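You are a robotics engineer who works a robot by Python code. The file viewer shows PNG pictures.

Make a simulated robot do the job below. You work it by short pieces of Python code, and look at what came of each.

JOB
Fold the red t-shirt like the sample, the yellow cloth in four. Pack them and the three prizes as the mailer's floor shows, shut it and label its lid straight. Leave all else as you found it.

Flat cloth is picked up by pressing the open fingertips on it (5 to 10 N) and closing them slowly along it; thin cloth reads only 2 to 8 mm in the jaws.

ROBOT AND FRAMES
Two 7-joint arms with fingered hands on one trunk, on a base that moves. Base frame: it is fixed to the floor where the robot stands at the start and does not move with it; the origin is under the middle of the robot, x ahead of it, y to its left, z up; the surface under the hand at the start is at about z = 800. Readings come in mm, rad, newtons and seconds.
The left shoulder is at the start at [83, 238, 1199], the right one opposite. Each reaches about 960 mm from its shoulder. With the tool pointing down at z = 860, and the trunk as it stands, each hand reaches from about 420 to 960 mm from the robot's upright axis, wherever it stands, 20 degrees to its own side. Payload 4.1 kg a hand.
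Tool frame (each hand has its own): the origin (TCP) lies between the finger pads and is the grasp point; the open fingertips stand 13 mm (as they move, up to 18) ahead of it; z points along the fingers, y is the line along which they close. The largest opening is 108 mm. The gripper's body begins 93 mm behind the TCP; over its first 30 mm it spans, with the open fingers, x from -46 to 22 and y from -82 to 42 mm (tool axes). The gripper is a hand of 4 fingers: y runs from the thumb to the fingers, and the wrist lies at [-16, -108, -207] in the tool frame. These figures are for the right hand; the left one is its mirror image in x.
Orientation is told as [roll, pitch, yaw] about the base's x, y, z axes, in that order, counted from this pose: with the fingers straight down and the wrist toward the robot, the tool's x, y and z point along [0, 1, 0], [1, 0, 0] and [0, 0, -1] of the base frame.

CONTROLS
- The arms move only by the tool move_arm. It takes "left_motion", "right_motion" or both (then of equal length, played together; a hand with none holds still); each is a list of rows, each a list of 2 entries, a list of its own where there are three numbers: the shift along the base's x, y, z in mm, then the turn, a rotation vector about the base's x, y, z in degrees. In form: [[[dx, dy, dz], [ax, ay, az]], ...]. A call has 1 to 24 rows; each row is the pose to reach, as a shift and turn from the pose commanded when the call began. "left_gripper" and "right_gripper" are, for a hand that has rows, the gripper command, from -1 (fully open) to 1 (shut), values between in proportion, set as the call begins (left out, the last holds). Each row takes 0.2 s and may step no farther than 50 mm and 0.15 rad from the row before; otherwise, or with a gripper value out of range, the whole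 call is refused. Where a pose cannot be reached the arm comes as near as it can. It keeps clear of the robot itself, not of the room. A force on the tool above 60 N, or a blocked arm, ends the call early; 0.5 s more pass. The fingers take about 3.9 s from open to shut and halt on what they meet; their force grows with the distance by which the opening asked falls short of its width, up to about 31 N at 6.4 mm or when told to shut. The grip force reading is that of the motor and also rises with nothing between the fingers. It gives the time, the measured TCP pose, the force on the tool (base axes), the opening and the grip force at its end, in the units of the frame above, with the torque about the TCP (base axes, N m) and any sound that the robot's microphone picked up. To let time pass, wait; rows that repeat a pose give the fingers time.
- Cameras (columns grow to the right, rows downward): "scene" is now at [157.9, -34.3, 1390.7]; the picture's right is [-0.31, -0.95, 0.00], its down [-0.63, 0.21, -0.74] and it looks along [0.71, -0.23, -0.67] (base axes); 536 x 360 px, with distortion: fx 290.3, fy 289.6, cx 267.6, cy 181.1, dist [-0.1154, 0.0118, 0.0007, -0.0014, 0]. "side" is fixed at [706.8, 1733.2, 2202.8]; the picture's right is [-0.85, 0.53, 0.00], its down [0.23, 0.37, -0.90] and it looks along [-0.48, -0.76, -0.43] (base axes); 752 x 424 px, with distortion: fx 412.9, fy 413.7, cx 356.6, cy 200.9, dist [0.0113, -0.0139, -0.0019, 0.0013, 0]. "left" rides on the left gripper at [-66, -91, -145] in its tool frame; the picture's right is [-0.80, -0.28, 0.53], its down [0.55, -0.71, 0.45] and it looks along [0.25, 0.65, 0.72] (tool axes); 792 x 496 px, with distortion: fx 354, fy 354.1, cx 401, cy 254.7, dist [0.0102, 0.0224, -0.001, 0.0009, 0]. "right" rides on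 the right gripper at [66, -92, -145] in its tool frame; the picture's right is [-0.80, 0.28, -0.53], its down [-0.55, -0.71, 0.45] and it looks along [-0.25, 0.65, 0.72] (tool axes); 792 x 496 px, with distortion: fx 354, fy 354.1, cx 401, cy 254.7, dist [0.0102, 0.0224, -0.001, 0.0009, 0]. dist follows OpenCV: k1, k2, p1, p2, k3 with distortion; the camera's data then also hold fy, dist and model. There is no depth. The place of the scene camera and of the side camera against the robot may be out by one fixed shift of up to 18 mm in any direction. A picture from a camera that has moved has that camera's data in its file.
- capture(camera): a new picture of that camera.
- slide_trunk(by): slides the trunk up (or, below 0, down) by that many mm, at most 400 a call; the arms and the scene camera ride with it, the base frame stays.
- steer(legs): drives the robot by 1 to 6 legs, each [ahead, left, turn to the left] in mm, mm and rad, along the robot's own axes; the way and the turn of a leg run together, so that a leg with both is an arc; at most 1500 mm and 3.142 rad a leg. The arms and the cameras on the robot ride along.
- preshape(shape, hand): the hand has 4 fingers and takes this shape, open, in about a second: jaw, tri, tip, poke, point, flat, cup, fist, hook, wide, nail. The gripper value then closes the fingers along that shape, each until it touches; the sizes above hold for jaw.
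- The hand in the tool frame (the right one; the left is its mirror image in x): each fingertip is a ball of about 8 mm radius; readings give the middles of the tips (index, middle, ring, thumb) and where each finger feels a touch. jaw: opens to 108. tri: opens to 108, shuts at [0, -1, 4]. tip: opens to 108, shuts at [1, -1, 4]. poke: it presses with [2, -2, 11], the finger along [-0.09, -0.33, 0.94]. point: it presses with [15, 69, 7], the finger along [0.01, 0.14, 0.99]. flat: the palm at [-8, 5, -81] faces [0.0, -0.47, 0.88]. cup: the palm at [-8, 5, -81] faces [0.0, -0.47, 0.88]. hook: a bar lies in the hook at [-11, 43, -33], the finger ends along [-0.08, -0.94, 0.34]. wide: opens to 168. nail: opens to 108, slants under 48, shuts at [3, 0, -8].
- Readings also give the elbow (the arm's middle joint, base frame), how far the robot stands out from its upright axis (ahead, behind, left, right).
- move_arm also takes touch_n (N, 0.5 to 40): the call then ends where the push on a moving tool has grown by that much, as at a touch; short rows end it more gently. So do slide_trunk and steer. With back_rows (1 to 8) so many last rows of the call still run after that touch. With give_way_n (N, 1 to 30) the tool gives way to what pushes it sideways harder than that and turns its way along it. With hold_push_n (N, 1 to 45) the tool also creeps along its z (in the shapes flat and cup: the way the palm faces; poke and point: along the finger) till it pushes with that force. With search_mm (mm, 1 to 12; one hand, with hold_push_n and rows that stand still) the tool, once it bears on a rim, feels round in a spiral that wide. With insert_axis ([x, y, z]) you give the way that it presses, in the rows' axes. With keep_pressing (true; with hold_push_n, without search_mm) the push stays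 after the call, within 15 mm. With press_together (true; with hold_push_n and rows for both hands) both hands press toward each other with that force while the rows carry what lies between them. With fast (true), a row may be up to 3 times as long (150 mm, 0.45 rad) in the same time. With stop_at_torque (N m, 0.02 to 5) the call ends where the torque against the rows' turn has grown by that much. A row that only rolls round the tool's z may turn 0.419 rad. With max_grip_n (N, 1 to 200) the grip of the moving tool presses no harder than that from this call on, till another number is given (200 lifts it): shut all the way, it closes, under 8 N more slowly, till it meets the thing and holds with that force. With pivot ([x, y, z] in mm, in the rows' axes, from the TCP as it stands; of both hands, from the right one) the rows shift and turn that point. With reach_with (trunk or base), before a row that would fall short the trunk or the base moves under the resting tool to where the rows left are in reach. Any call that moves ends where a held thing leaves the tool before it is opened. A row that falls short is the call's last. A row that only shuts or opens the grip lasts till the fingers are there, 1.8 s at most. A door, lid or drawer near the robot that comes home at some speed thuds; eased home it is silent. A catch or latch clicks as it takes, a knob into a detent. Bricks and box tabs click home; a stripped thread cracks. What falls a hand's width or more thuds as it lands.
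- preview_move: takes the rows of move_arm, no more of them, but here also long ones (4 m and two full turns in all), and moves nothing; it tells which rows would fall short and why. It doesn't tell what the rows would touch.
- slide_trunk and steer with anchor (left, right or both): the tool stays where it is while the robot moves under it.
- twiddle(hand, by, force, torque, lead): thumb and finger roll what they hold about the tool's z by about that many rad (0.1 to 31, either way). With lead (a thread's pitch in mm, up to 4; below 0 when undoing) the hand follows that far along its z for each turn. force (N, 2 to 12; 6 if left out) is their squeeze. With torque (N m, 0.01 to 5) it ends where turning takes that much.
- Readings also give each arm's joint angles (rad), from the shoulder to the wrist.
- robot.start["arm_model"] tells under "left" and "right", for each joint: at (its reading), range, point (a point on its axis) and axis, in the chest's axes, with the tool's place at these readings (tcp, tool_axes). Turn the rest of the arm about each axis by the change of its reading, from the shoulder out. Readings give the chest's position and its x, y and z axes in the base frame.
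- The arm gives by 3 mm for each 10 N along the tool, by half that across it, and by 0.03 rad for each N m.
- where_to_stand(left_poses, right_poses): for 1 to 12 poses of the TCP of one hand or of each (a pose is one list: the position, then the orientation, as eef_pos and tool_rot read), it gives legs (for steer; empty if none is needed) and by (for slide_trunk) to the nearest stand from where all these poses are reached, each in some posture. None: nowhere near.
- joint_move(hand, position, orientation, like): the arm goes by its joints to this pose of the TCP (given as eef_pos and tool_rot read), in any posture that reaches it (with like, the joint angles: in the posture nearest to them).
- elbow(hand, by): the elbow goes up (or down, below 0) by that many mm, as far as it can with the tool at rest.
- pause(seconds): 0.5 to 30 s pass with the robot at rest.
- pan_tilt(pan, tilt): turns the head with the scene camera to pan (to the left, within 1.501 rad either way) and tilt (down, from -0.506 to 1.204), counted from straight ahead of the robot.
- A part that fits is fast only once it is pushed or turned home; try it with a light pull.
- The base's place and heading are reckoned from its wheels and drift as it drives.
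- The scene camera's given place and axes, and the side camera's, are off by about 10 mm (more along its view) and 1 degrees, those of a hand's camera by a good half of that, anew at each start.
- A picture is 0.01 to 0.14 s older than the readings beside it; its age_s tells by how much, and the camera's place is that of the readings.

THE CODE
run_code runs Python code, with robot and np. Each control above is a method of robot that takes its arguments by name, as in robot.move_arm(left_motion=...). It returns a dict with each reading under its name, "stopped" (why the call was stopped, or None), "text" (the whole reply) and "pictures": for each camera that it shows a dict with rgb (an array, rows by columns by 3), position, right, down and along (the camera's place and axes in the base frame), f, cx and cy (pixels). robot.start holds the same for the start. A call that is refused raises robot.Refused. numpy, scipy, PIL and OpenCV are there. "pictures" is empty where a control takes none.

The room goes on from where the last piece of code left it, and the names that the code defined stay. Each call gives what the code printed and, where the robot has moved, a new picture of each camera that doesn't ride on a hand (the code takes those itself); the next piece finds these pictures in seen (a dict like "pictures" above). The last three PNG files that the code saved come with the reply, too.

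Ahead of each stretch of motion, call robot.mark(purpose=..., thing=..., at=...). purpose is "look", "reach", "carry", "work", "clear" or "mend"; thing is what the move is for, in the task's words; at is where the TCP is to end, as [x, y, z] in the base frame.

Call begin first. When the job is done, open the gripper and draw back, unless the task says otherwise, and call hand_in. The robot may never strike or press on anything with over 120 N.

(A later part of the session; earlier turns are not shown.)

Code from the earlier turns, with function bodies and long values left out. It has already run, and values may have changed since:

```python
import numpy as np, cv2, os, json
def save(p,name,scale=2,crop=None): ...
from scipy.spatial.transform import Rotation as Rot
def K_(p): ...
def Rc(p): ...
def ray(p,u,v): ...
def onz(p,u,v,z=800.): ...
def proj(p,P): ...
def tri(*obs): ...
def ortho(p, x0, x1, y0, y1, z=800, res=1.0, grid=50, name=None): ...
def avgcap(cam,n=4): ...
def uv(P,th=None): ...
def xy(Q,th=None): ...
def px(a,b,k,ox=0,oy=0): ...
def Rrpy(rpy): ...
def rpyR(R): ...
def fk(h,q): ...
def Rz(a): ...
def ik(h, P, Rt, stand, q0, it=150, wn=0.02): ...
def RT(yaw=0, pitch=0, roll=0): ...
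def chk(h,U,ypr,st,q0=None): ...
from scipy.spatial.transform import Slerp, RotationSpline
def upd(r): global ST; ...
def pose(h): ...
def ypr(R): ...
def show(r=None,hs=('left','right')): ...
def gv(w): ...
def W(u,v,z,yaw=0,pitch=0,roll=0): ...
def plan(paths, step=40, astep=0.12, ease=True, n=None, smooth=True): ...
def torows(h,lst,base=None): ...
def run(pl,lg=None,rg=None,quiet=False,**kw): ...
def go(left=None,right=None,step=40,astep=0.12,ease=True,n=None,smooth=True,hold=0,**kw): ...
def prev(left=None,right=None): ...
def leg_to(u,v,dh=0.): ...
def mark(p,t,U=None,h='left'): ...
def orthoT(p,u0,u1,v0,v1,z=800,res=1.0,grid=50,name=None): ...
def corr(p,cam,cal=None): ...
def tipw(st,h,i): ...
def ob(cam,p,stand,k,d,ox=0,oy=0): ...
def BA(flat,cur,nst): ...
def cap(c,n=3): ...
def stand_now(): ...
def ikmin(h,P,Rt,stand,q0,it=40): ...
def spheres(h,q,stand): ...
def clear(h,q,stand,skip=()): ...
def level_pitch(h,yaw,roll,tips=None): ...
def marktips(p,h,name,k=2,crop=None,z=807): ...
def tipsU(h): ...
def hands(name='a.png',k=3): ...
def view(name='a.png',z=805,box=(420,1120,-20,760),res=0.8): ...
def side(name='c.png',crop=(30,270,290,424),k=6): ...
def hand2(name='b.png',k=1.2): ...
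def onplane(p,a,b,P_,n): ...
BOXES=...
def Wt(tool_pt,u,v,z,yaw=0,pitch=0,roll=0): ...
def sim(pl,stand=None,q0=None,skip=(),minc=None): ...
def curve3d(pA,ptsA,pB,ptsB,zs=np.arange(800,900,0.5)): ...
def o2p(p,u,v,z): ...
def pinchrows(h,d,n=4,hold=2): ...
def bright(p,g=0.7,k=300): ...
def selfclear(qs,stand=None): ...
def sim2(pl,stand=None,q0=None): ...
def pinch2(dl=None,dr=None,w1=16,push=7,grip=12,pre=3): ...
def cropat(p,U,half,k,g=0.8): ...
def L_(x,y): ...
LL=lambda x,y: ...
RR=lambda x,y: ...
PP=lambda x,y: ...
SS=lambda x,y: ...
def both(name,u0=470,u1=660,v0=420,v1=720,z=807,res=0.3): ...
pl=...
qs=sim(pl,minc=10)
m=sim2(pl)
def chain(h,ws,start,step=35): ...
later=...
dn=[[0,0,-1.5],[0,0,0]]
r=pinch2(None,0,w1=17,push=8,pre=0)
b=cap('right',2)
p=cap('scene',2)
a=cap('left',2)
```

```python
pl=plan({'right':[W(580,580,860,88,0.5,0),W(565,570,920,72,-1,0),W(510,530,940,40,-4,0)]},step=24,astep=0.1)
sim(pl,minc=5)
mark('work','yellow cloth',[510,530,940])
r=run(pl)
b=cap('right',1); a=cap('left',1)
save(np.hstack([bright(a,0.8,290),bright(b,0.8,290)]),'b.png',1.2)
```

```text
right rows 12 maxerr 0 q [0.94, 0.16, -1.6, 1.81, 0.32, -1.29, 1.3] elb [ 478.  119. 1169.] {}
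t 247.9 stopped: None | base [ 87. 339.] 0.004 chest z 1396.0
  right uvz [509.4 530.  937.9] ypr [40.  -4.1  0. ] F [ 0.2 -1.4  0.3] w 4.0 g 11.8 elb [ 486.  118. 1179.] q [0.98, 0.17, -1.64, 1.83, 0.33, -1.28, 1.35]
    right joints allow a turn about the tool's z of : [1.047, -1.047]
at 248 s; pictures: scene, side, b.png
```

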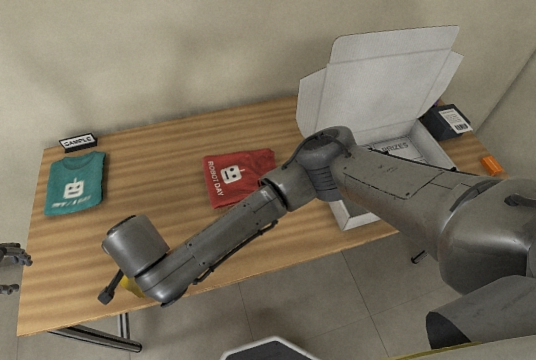

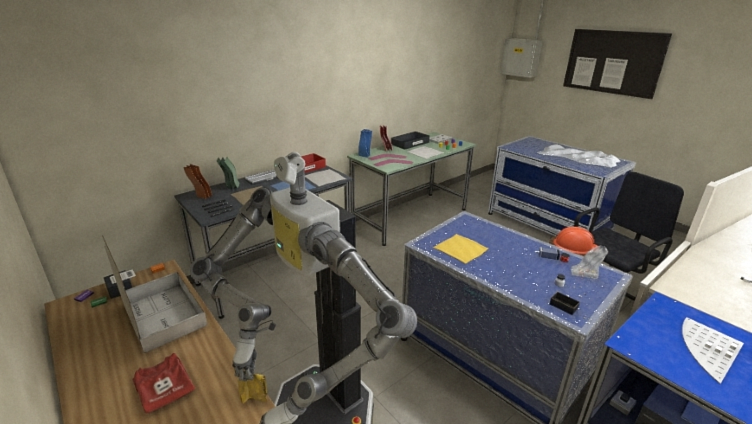

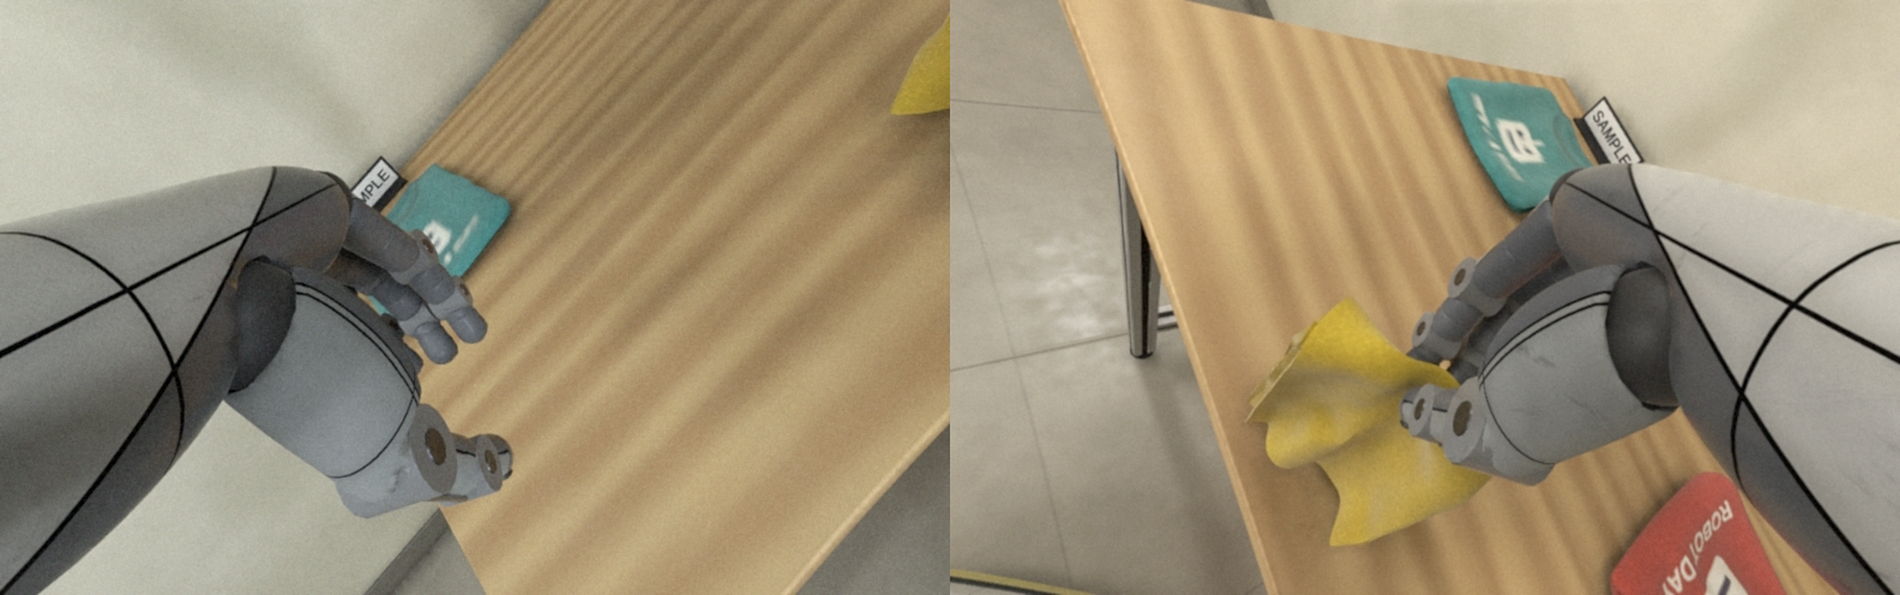

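```python
pl=plan({'right':[W(424,485,928,10,-10,0),W(418,470,868,4,-10,0),W(470,470,846,2,-6,0),W(540,470,832,2,-4,0),W(595,470,823,2,-4,0)]},step=26,astep=0.11)
sim(pl,minc=5)
mark('work','yellow cloth',[595,470,823])
r=run(pl)
b=cap('right',2); p=cap('scene',2)
orthoT(b,450,650,370,570,810,0.25,25,'c.png')
save(bright(b,0.8,290),'b.png',1.6); save(bright(p,0.8,290),'a.png',6,(100,200,260,320))
```

```text
right rows 17 maxerr 0 q [0.8, 0.1, -1.61, 1.38, 0.2, -1.31, 1.75] elb [ 438.  129. 1125.] {}
t 252.0 stopped: None | base [ 87. 339.] 0.004 chest z 1396.0
  right uvz [594.9 469.2 823.7] ypr [ 1.9 -4.1 -0.4] F [ 1.6 -0.7  0. ] w 4.0 g 12.0 elb [ 443.  126. 1129.] q [0.82, 0.11, -1.63, 1.41, 0.21, -1.32, 1.77]
    right joints allow a turn about the tool's z of : [0.873, -2.269]
at 252 s; pictures: scene, side, c.png, b.png, a.png
```

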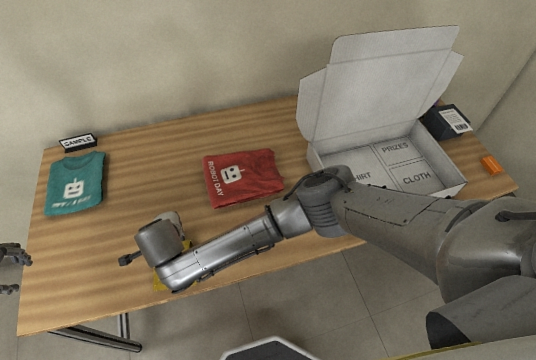

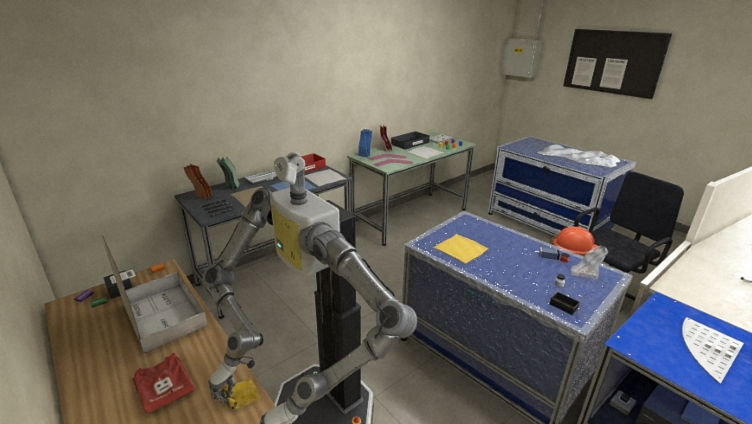

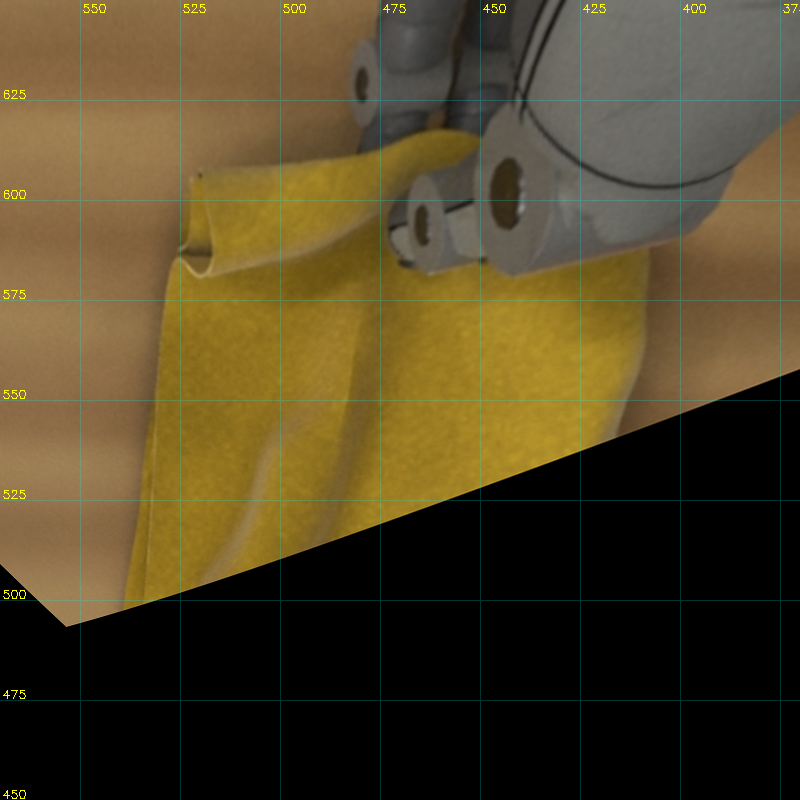

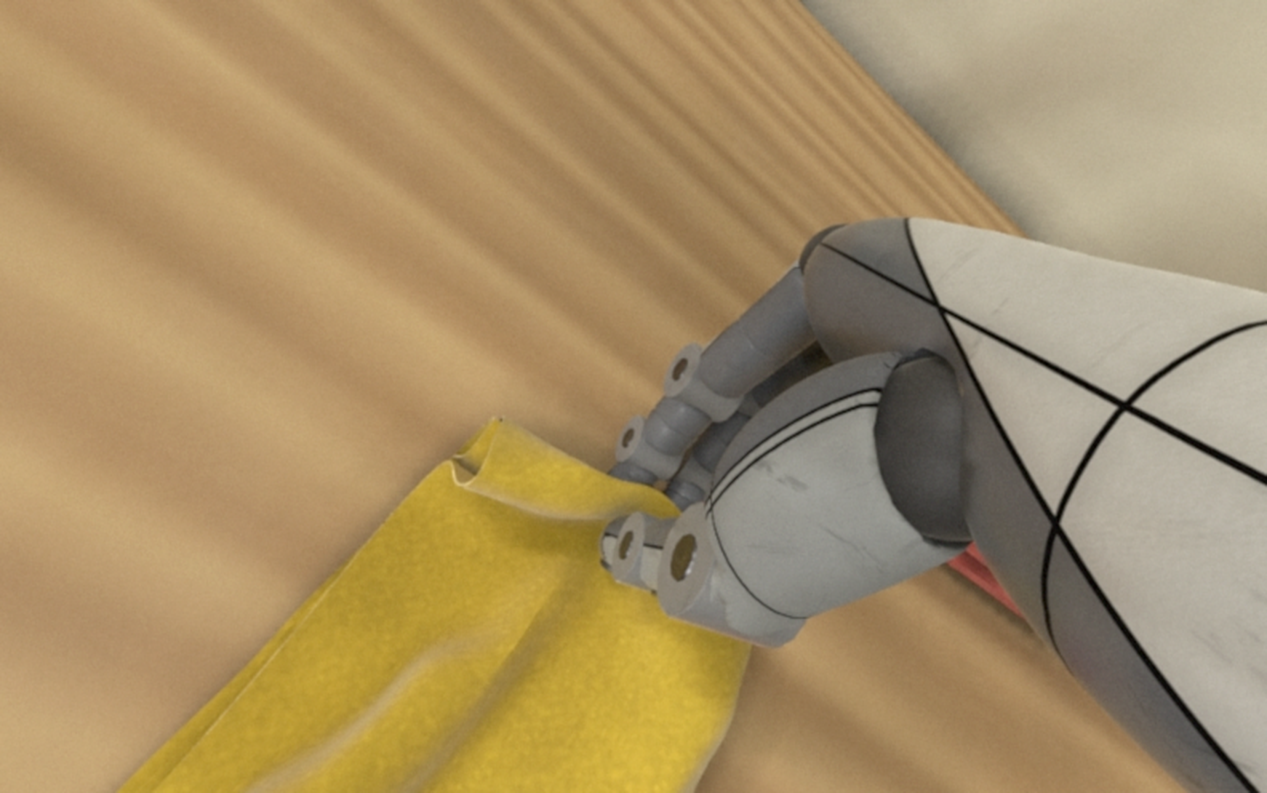

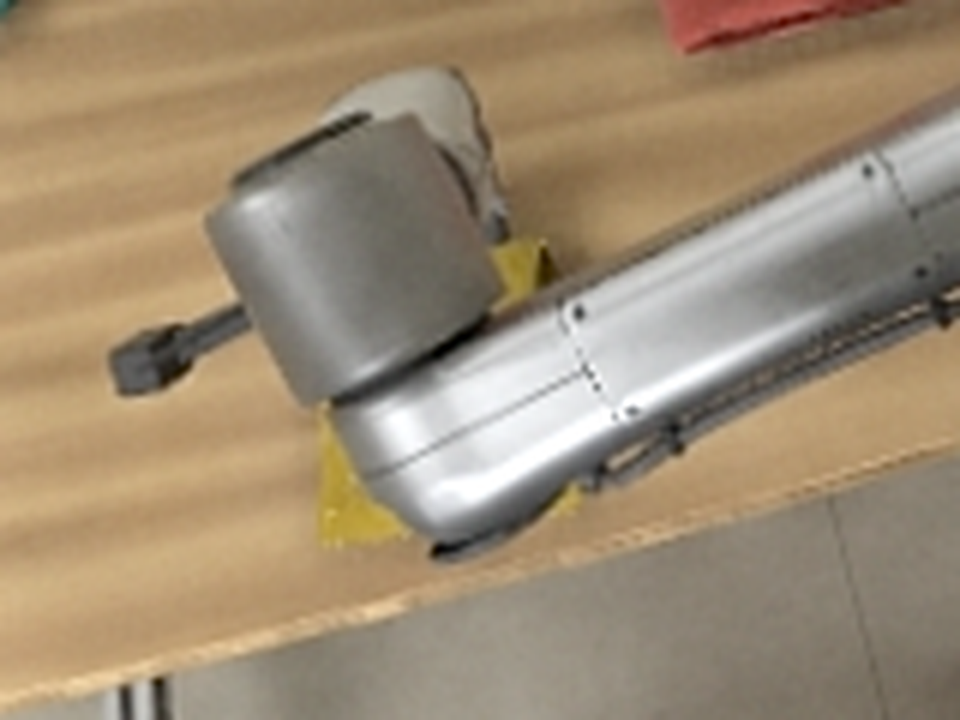

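```python
p=cap('scene',4); ps=cap('side',3); P32=p
save(bright(ps,0.8,290),'b.png',14,(205,365,285,424))
orthoT(p,470,830,-450,30,806,0.45,25,'a.png')
orthoT(p,470,830,-450,30,885,0.45,25,'c.png')
```

```text
at 252 s; pictures: b.png, a.png, c.png
```

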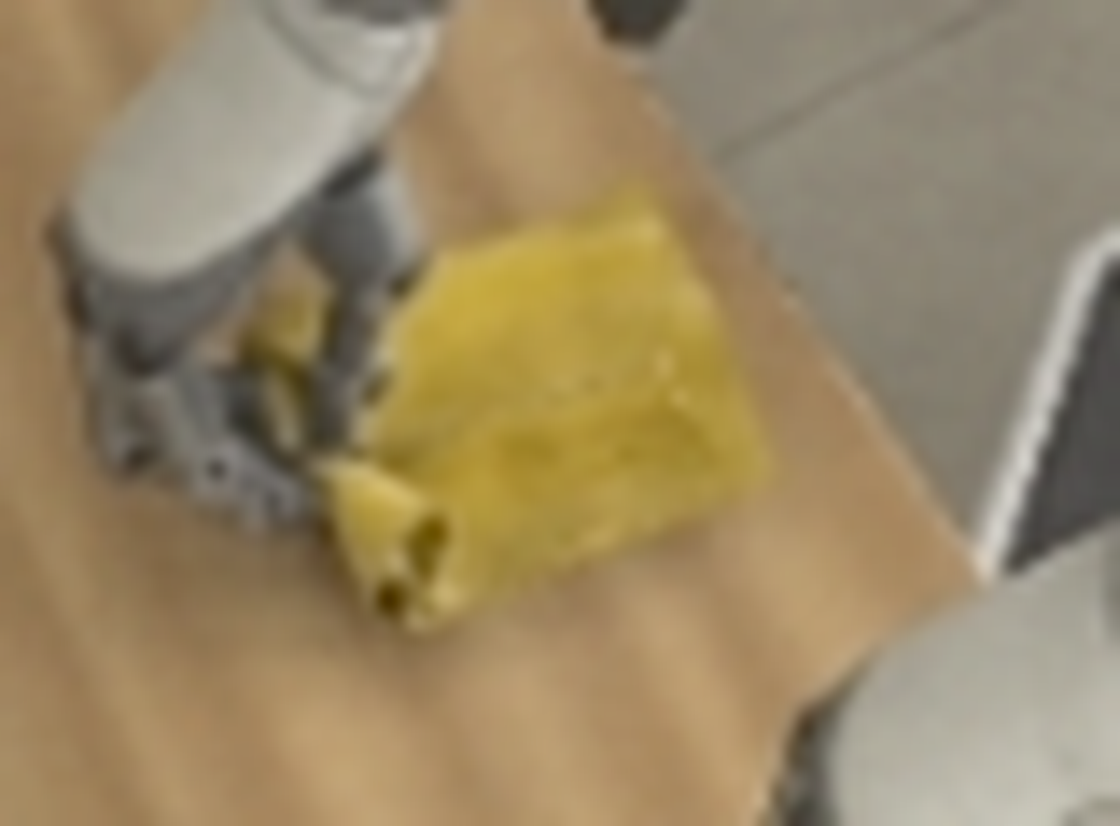

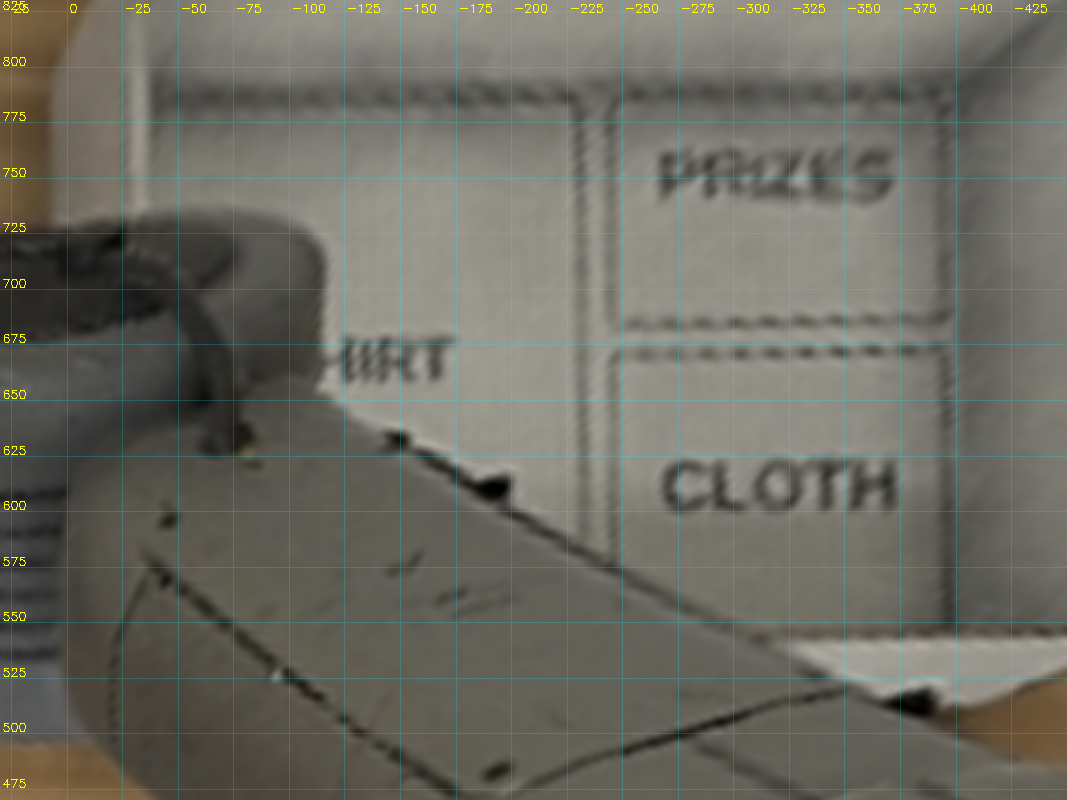

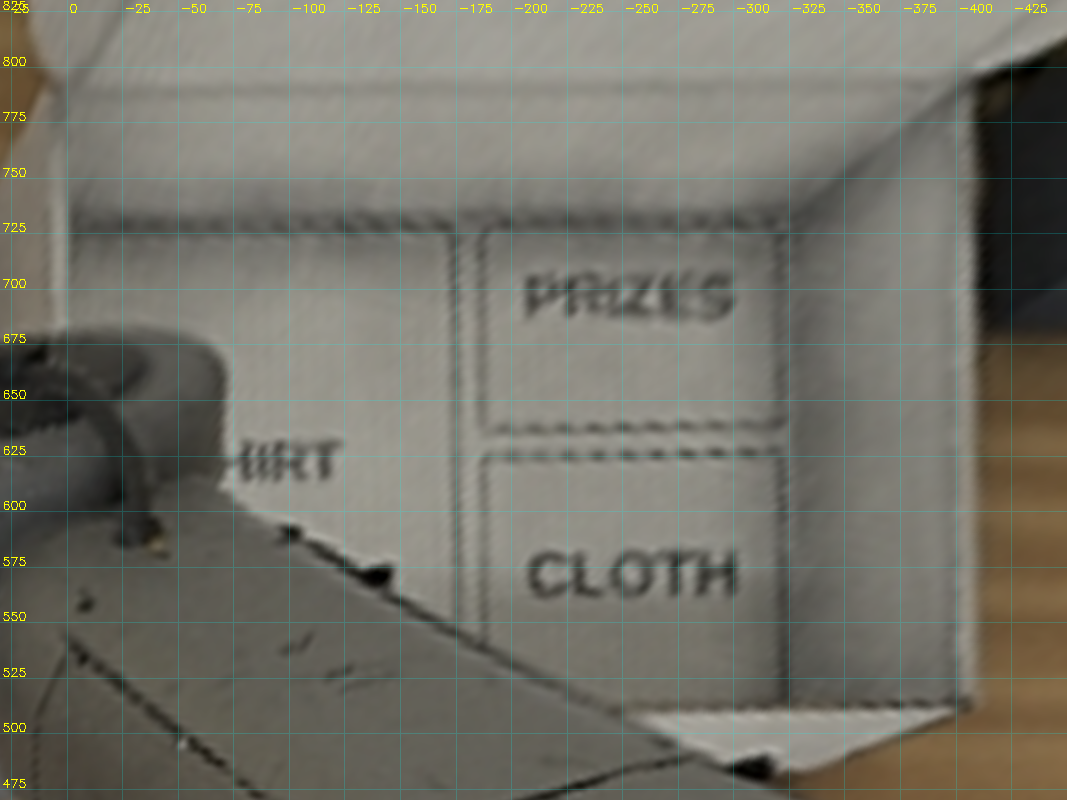

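```python
BOXES.pop('mailer')
BOXES.update({'wL':((508,-2,802),(792,7,886)),'wR':((508,-410,802),(792,-401,886)),'wF':((507,-410,802),(513,7,886)),'wB':((788,-410,802),(794,7,886)),'printer':((720,-590,802),(900,-470,925))})
pl=plan({'right':[W(590,465,880,2,-4,0),W(560,400,950,0,-6,0),W(500,150,960,-4,-10,0),W(468,-150,965,-6,-8,0),W(466,-312,960,-3,-6,0),W(490,-326,930,0,-6,0),W(545,-327,912,0,-5,0),W(605,-327,875,0,-4,0),W(645,-327,828,0,-4,0)]},step=42,astep=0.11)
sim(pl,skip=('table',),minc=8)
mark('carry','yellow cloth',[645,-327,828])
N=len(pl['right']); print(N,[uv(x[0]).round().tolist() for x in pl['right'][-14:]])
```

```text
right rows 33 maxerr 0 q [0.44, 1.09, -1.17, 0.66, -0.5, 0.42, 1.96] elb [ 303. -215. 1227.] {'wR': (29, 'hand', 32)}
33 [[468.0, -144.0, 965.0], [467.0, -190.0, 965.0], [467.0, -237.0, 964.0], [466.0, -278.0, 963.0], [466.0, -307.0, 961.0], [477.0, -322.0, 944.0], [502.0, -326.0, 924.0], [532.0, -327.0, 916.0], [558.0, -327.0, 906.0], [581.0, -327.0, 893.0], [601.0, -327.0, 879.0], [617.0, -327.0, 863.0], [632.0, -327.0, 846.0], [645.0, -327.0, 828.0]]
at 252 s; pictures: none, as the robot has not moved
```

```python
r=run(pl)
b=cap('right',2); p=cap('scene',3)
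orthoT(b,500,700,-420,-220,810,0.25,25,'c.png')
save(bright(b,0.8,290),'b.png',1.6); orthoT(p,470,830,-450,30,810,0.45,25,'a.png')
```

```text
t 260.5 stopped: None | base [ 87. 339.] 0.004 chest z 1397.0
  right uvz [ 644.9 -326.8  827.7] ypr [ 0.1 -3.7  0.4] F [-0.4 -1.4  0.5] w 4.0 g 11.5 elb [ 297. -214. 1221.] q [0.4, 1.07, -1.04, 0.65, -0.63, 0.45, 2.0]
    right joints allow a turn about the tool's z of : [0.175, -0.349]
at 261 s; pictures: scene, side, c.png, b.png, a.png
```

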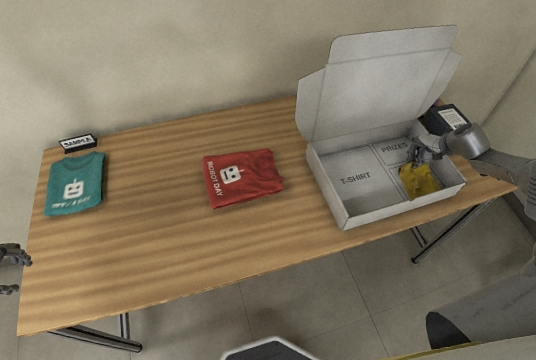

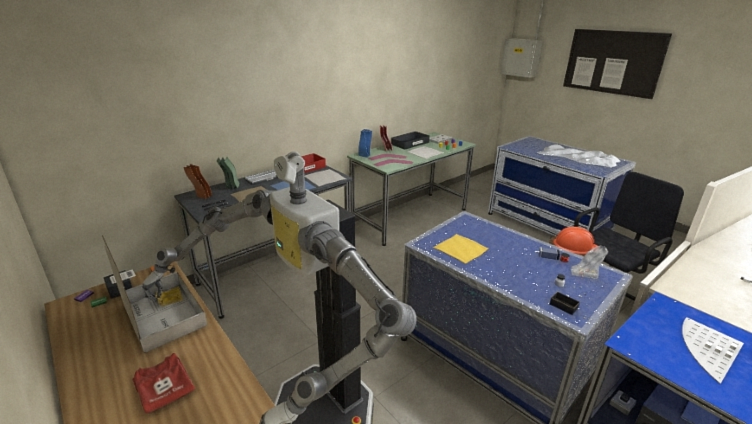

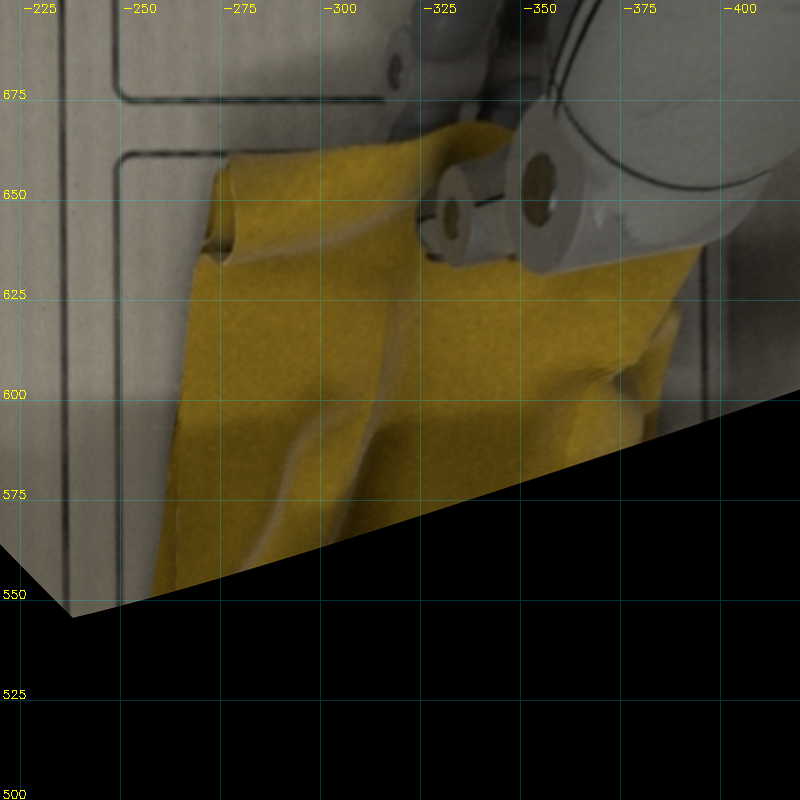

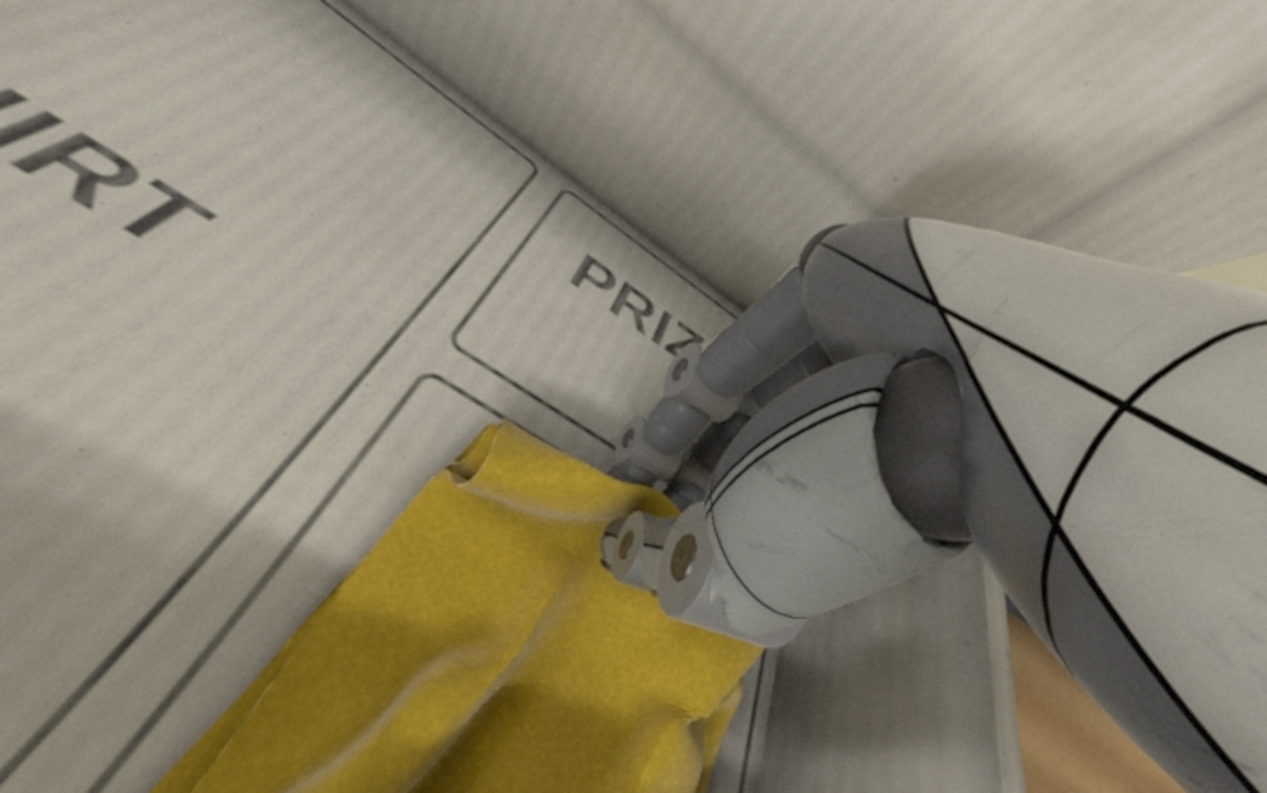

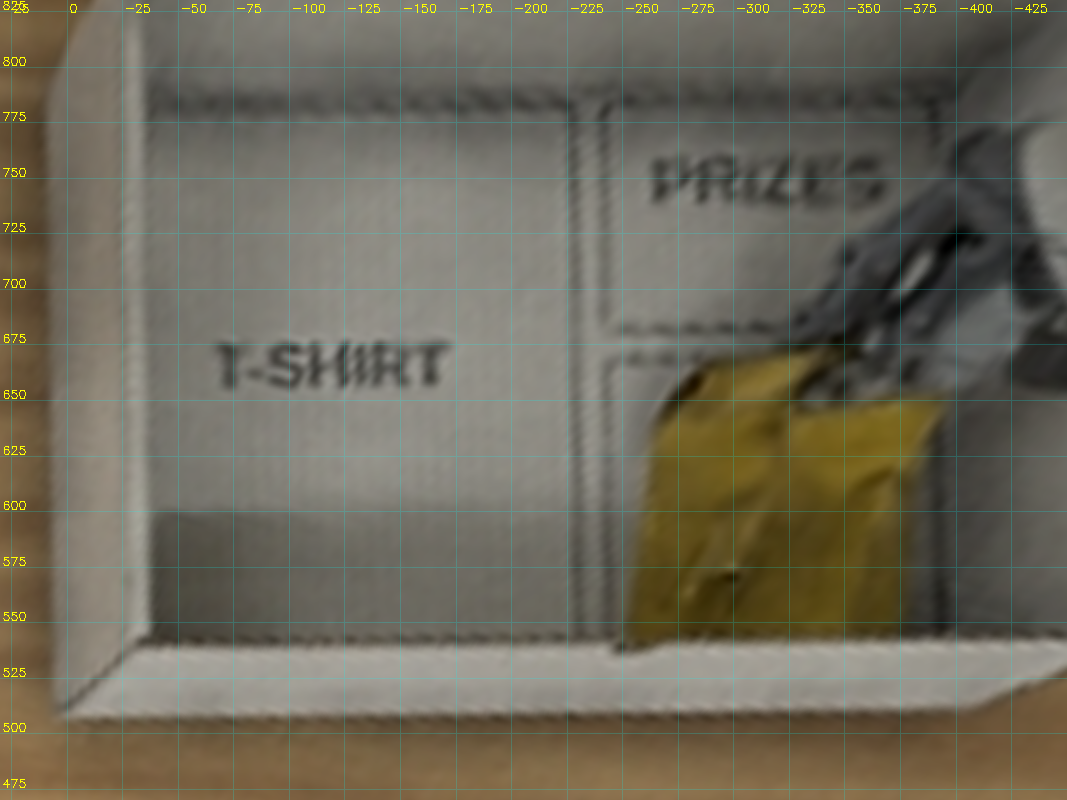

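```python
mark('clear','yellow cloth',[640,-322,930])
r=go(right=[W(641,-327,826,3,-3,0),W(651,-327,828,3,-3,0)],n=4,rg=gv(26),quiet=True)
pl=plan({'right':[W(688,-327,830,2,0,0),W(685,-322,875,2,2,0),W(645,-318,935,2,4,0)]},step=26)
sim(pl,skip=('table',),minc=8)
r=run(pl)
b=cap('right',3); p=cap('scene',3)
orthoT(b,500,700,-420,-220,810,0.25,25,'c.png')
save(bright(b,0.8,290),'b.png',1.6); orthoT(p,470,830,-450,30,810,0.45,25,'a.png')
```

```text
right rows 7 maxerr 0 q [0.28, 1.34, -0.94, 1.09, -0.61, 0.3, 2.07] elb [ 243. -262. 1300.] {'lid': (34, 'hand', 1), 'wing_hi': (43, 'hand', 3), 'wing_lo': (35, 'hand', 1), 'wR': (31, 'hand', 0), 'wB': (44, 'hand', 1)}
t 263.7 stopped: None | base [ 87. 339.] 0.004 chest z 1397.0
  right uvz [ 644.2 -317.5  935.4] ypr [ 1.9  3.9 -0.3] F [ 0.7 -0.5  0.4] w 25.5 g 0.0 elb [ 241. -264. 1304.] q [0.28, 1.35, -0.93, 1.11, -0.62, 0.29, 2.08]
    right joints allow a turn about the tool's z of : [0.175, -0.873]
at 264 s; pictures: scene, side, c.png, b.png, a.png
```

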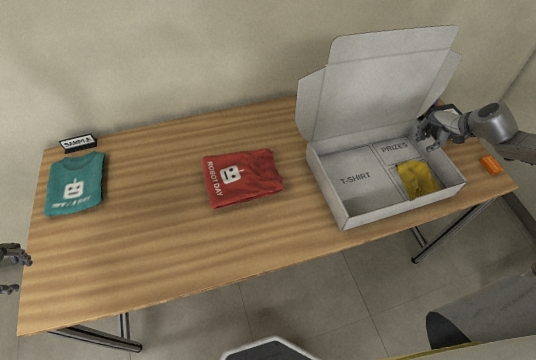

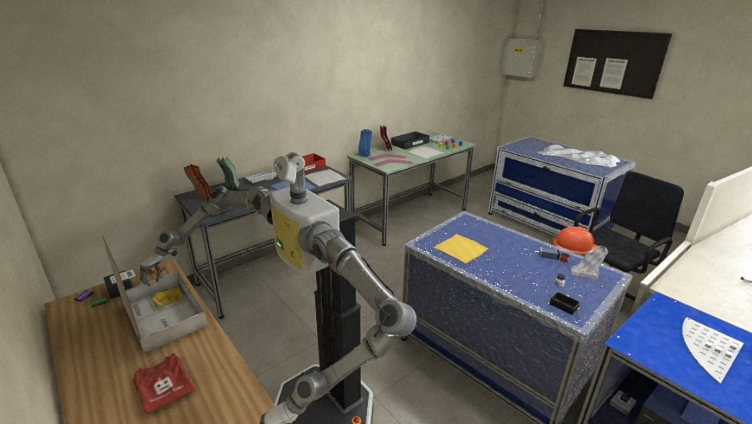

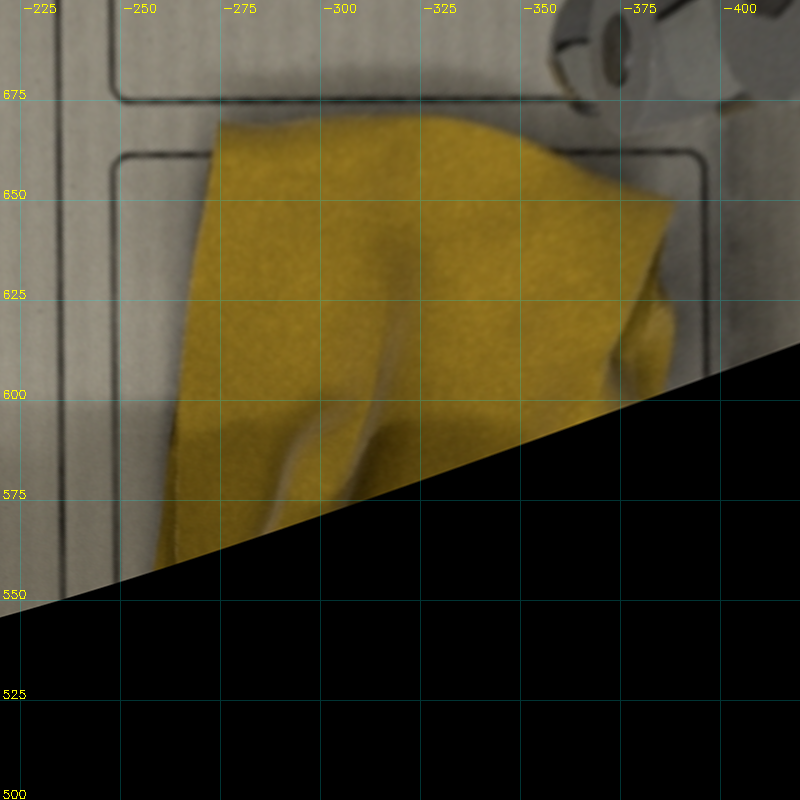

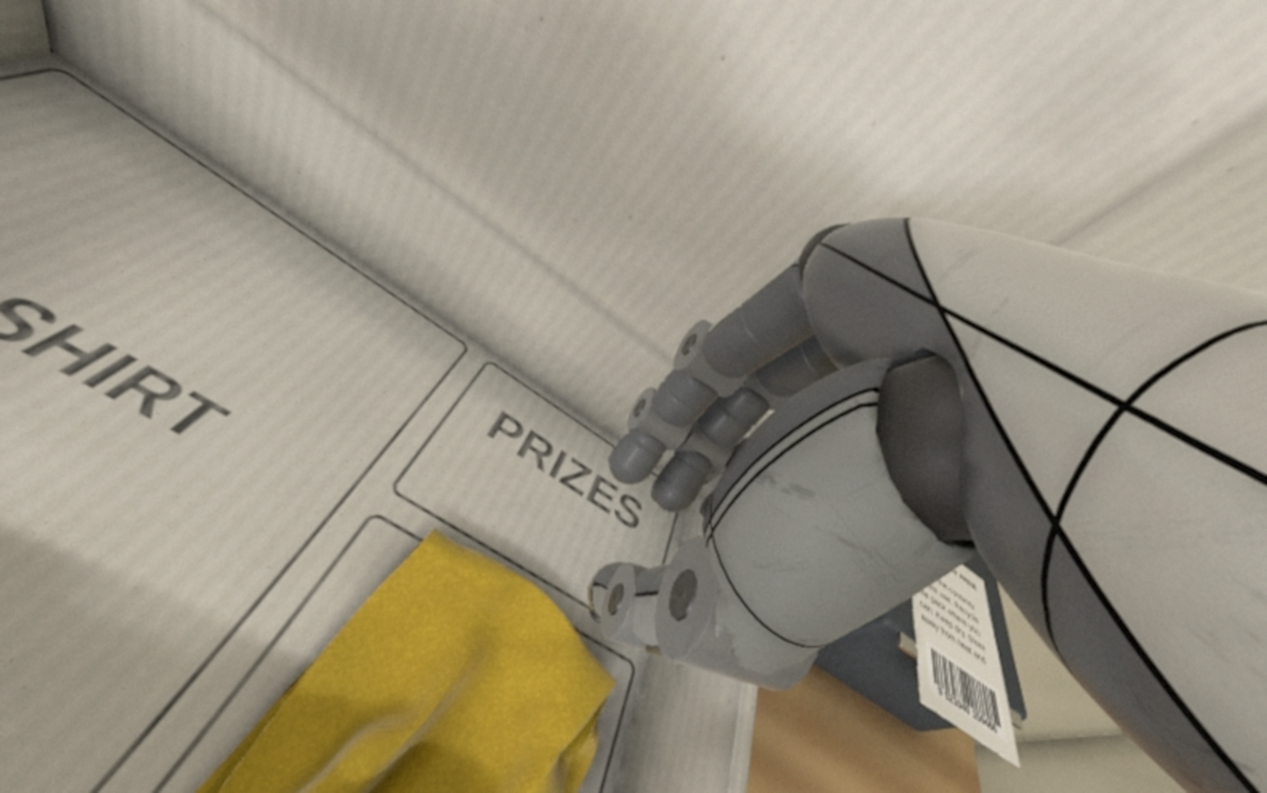

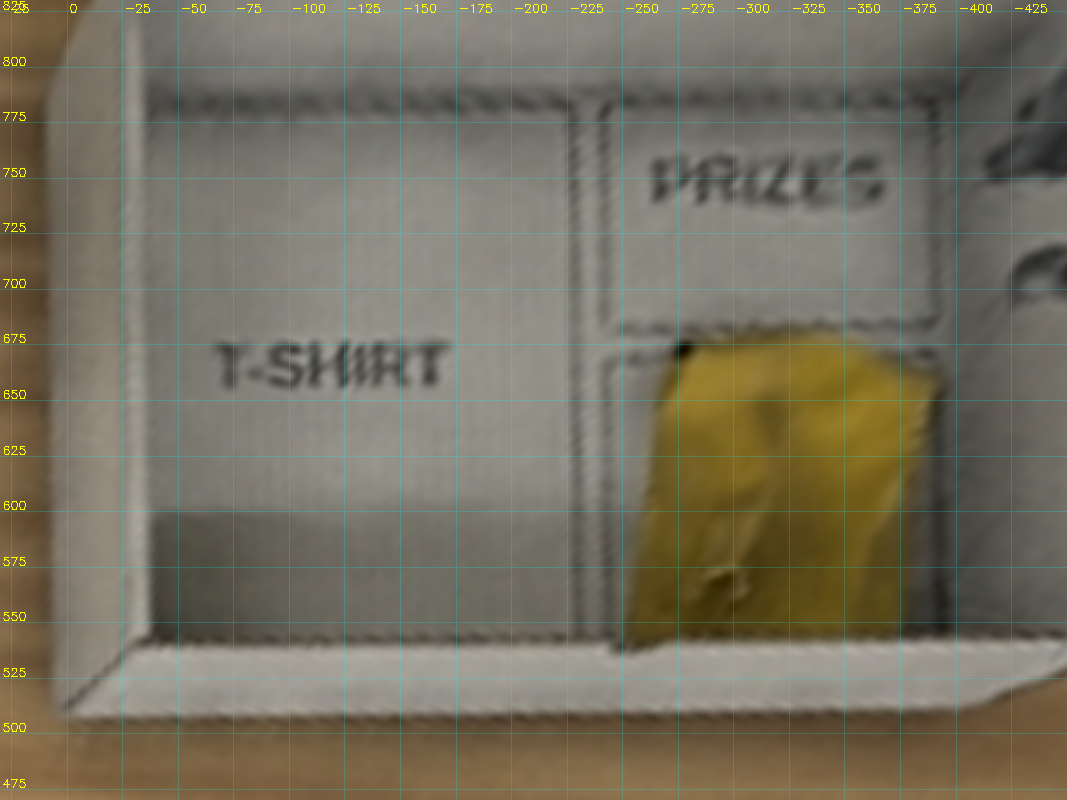

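```python
mark('clear','yellow cloth',[590,-335,945])
pl=plan({'right':[W(590,-340,945,0,-8,0)]},step=30)
sim(pl,skip=('table',),minc=8)
r=run(pl)
b=cap('right',4); ps=cap('side',4)
orthoT(b,490,700,-420,-220,810,0.22,25,'c.png')
save(bright(b,0.7,290),'b.png',1.8); save(bright(ps,0.8,290),'a.png',14,(130,270,215,325))
```

```text
right rows 3 maxerr 0 q [0.42, 1.48, -1.21, 1.11, -0.7, 0.41, 2.3] elb [ 250. -272. 1355.] {}
t 264.7 stopped: None | base [ 87. 339.] 0.004 chest z 1397.0
  right uvz [ 589.9 -341.1  944.8] ypr [-0.2 -7.6  0. ] F [ 1.2 -0.4  0. ] w 25.5 g 0.1 elb [ 245. -273. 1355.] q [0.4, 1.48, -1.18, 1.13, -0.71, 0.4, 2.31]
    right joints allow a turn about the tool's z of : [0.175, -0.873]
at 265 s; pictures: scene, side, c.png, b.png, a.png
```

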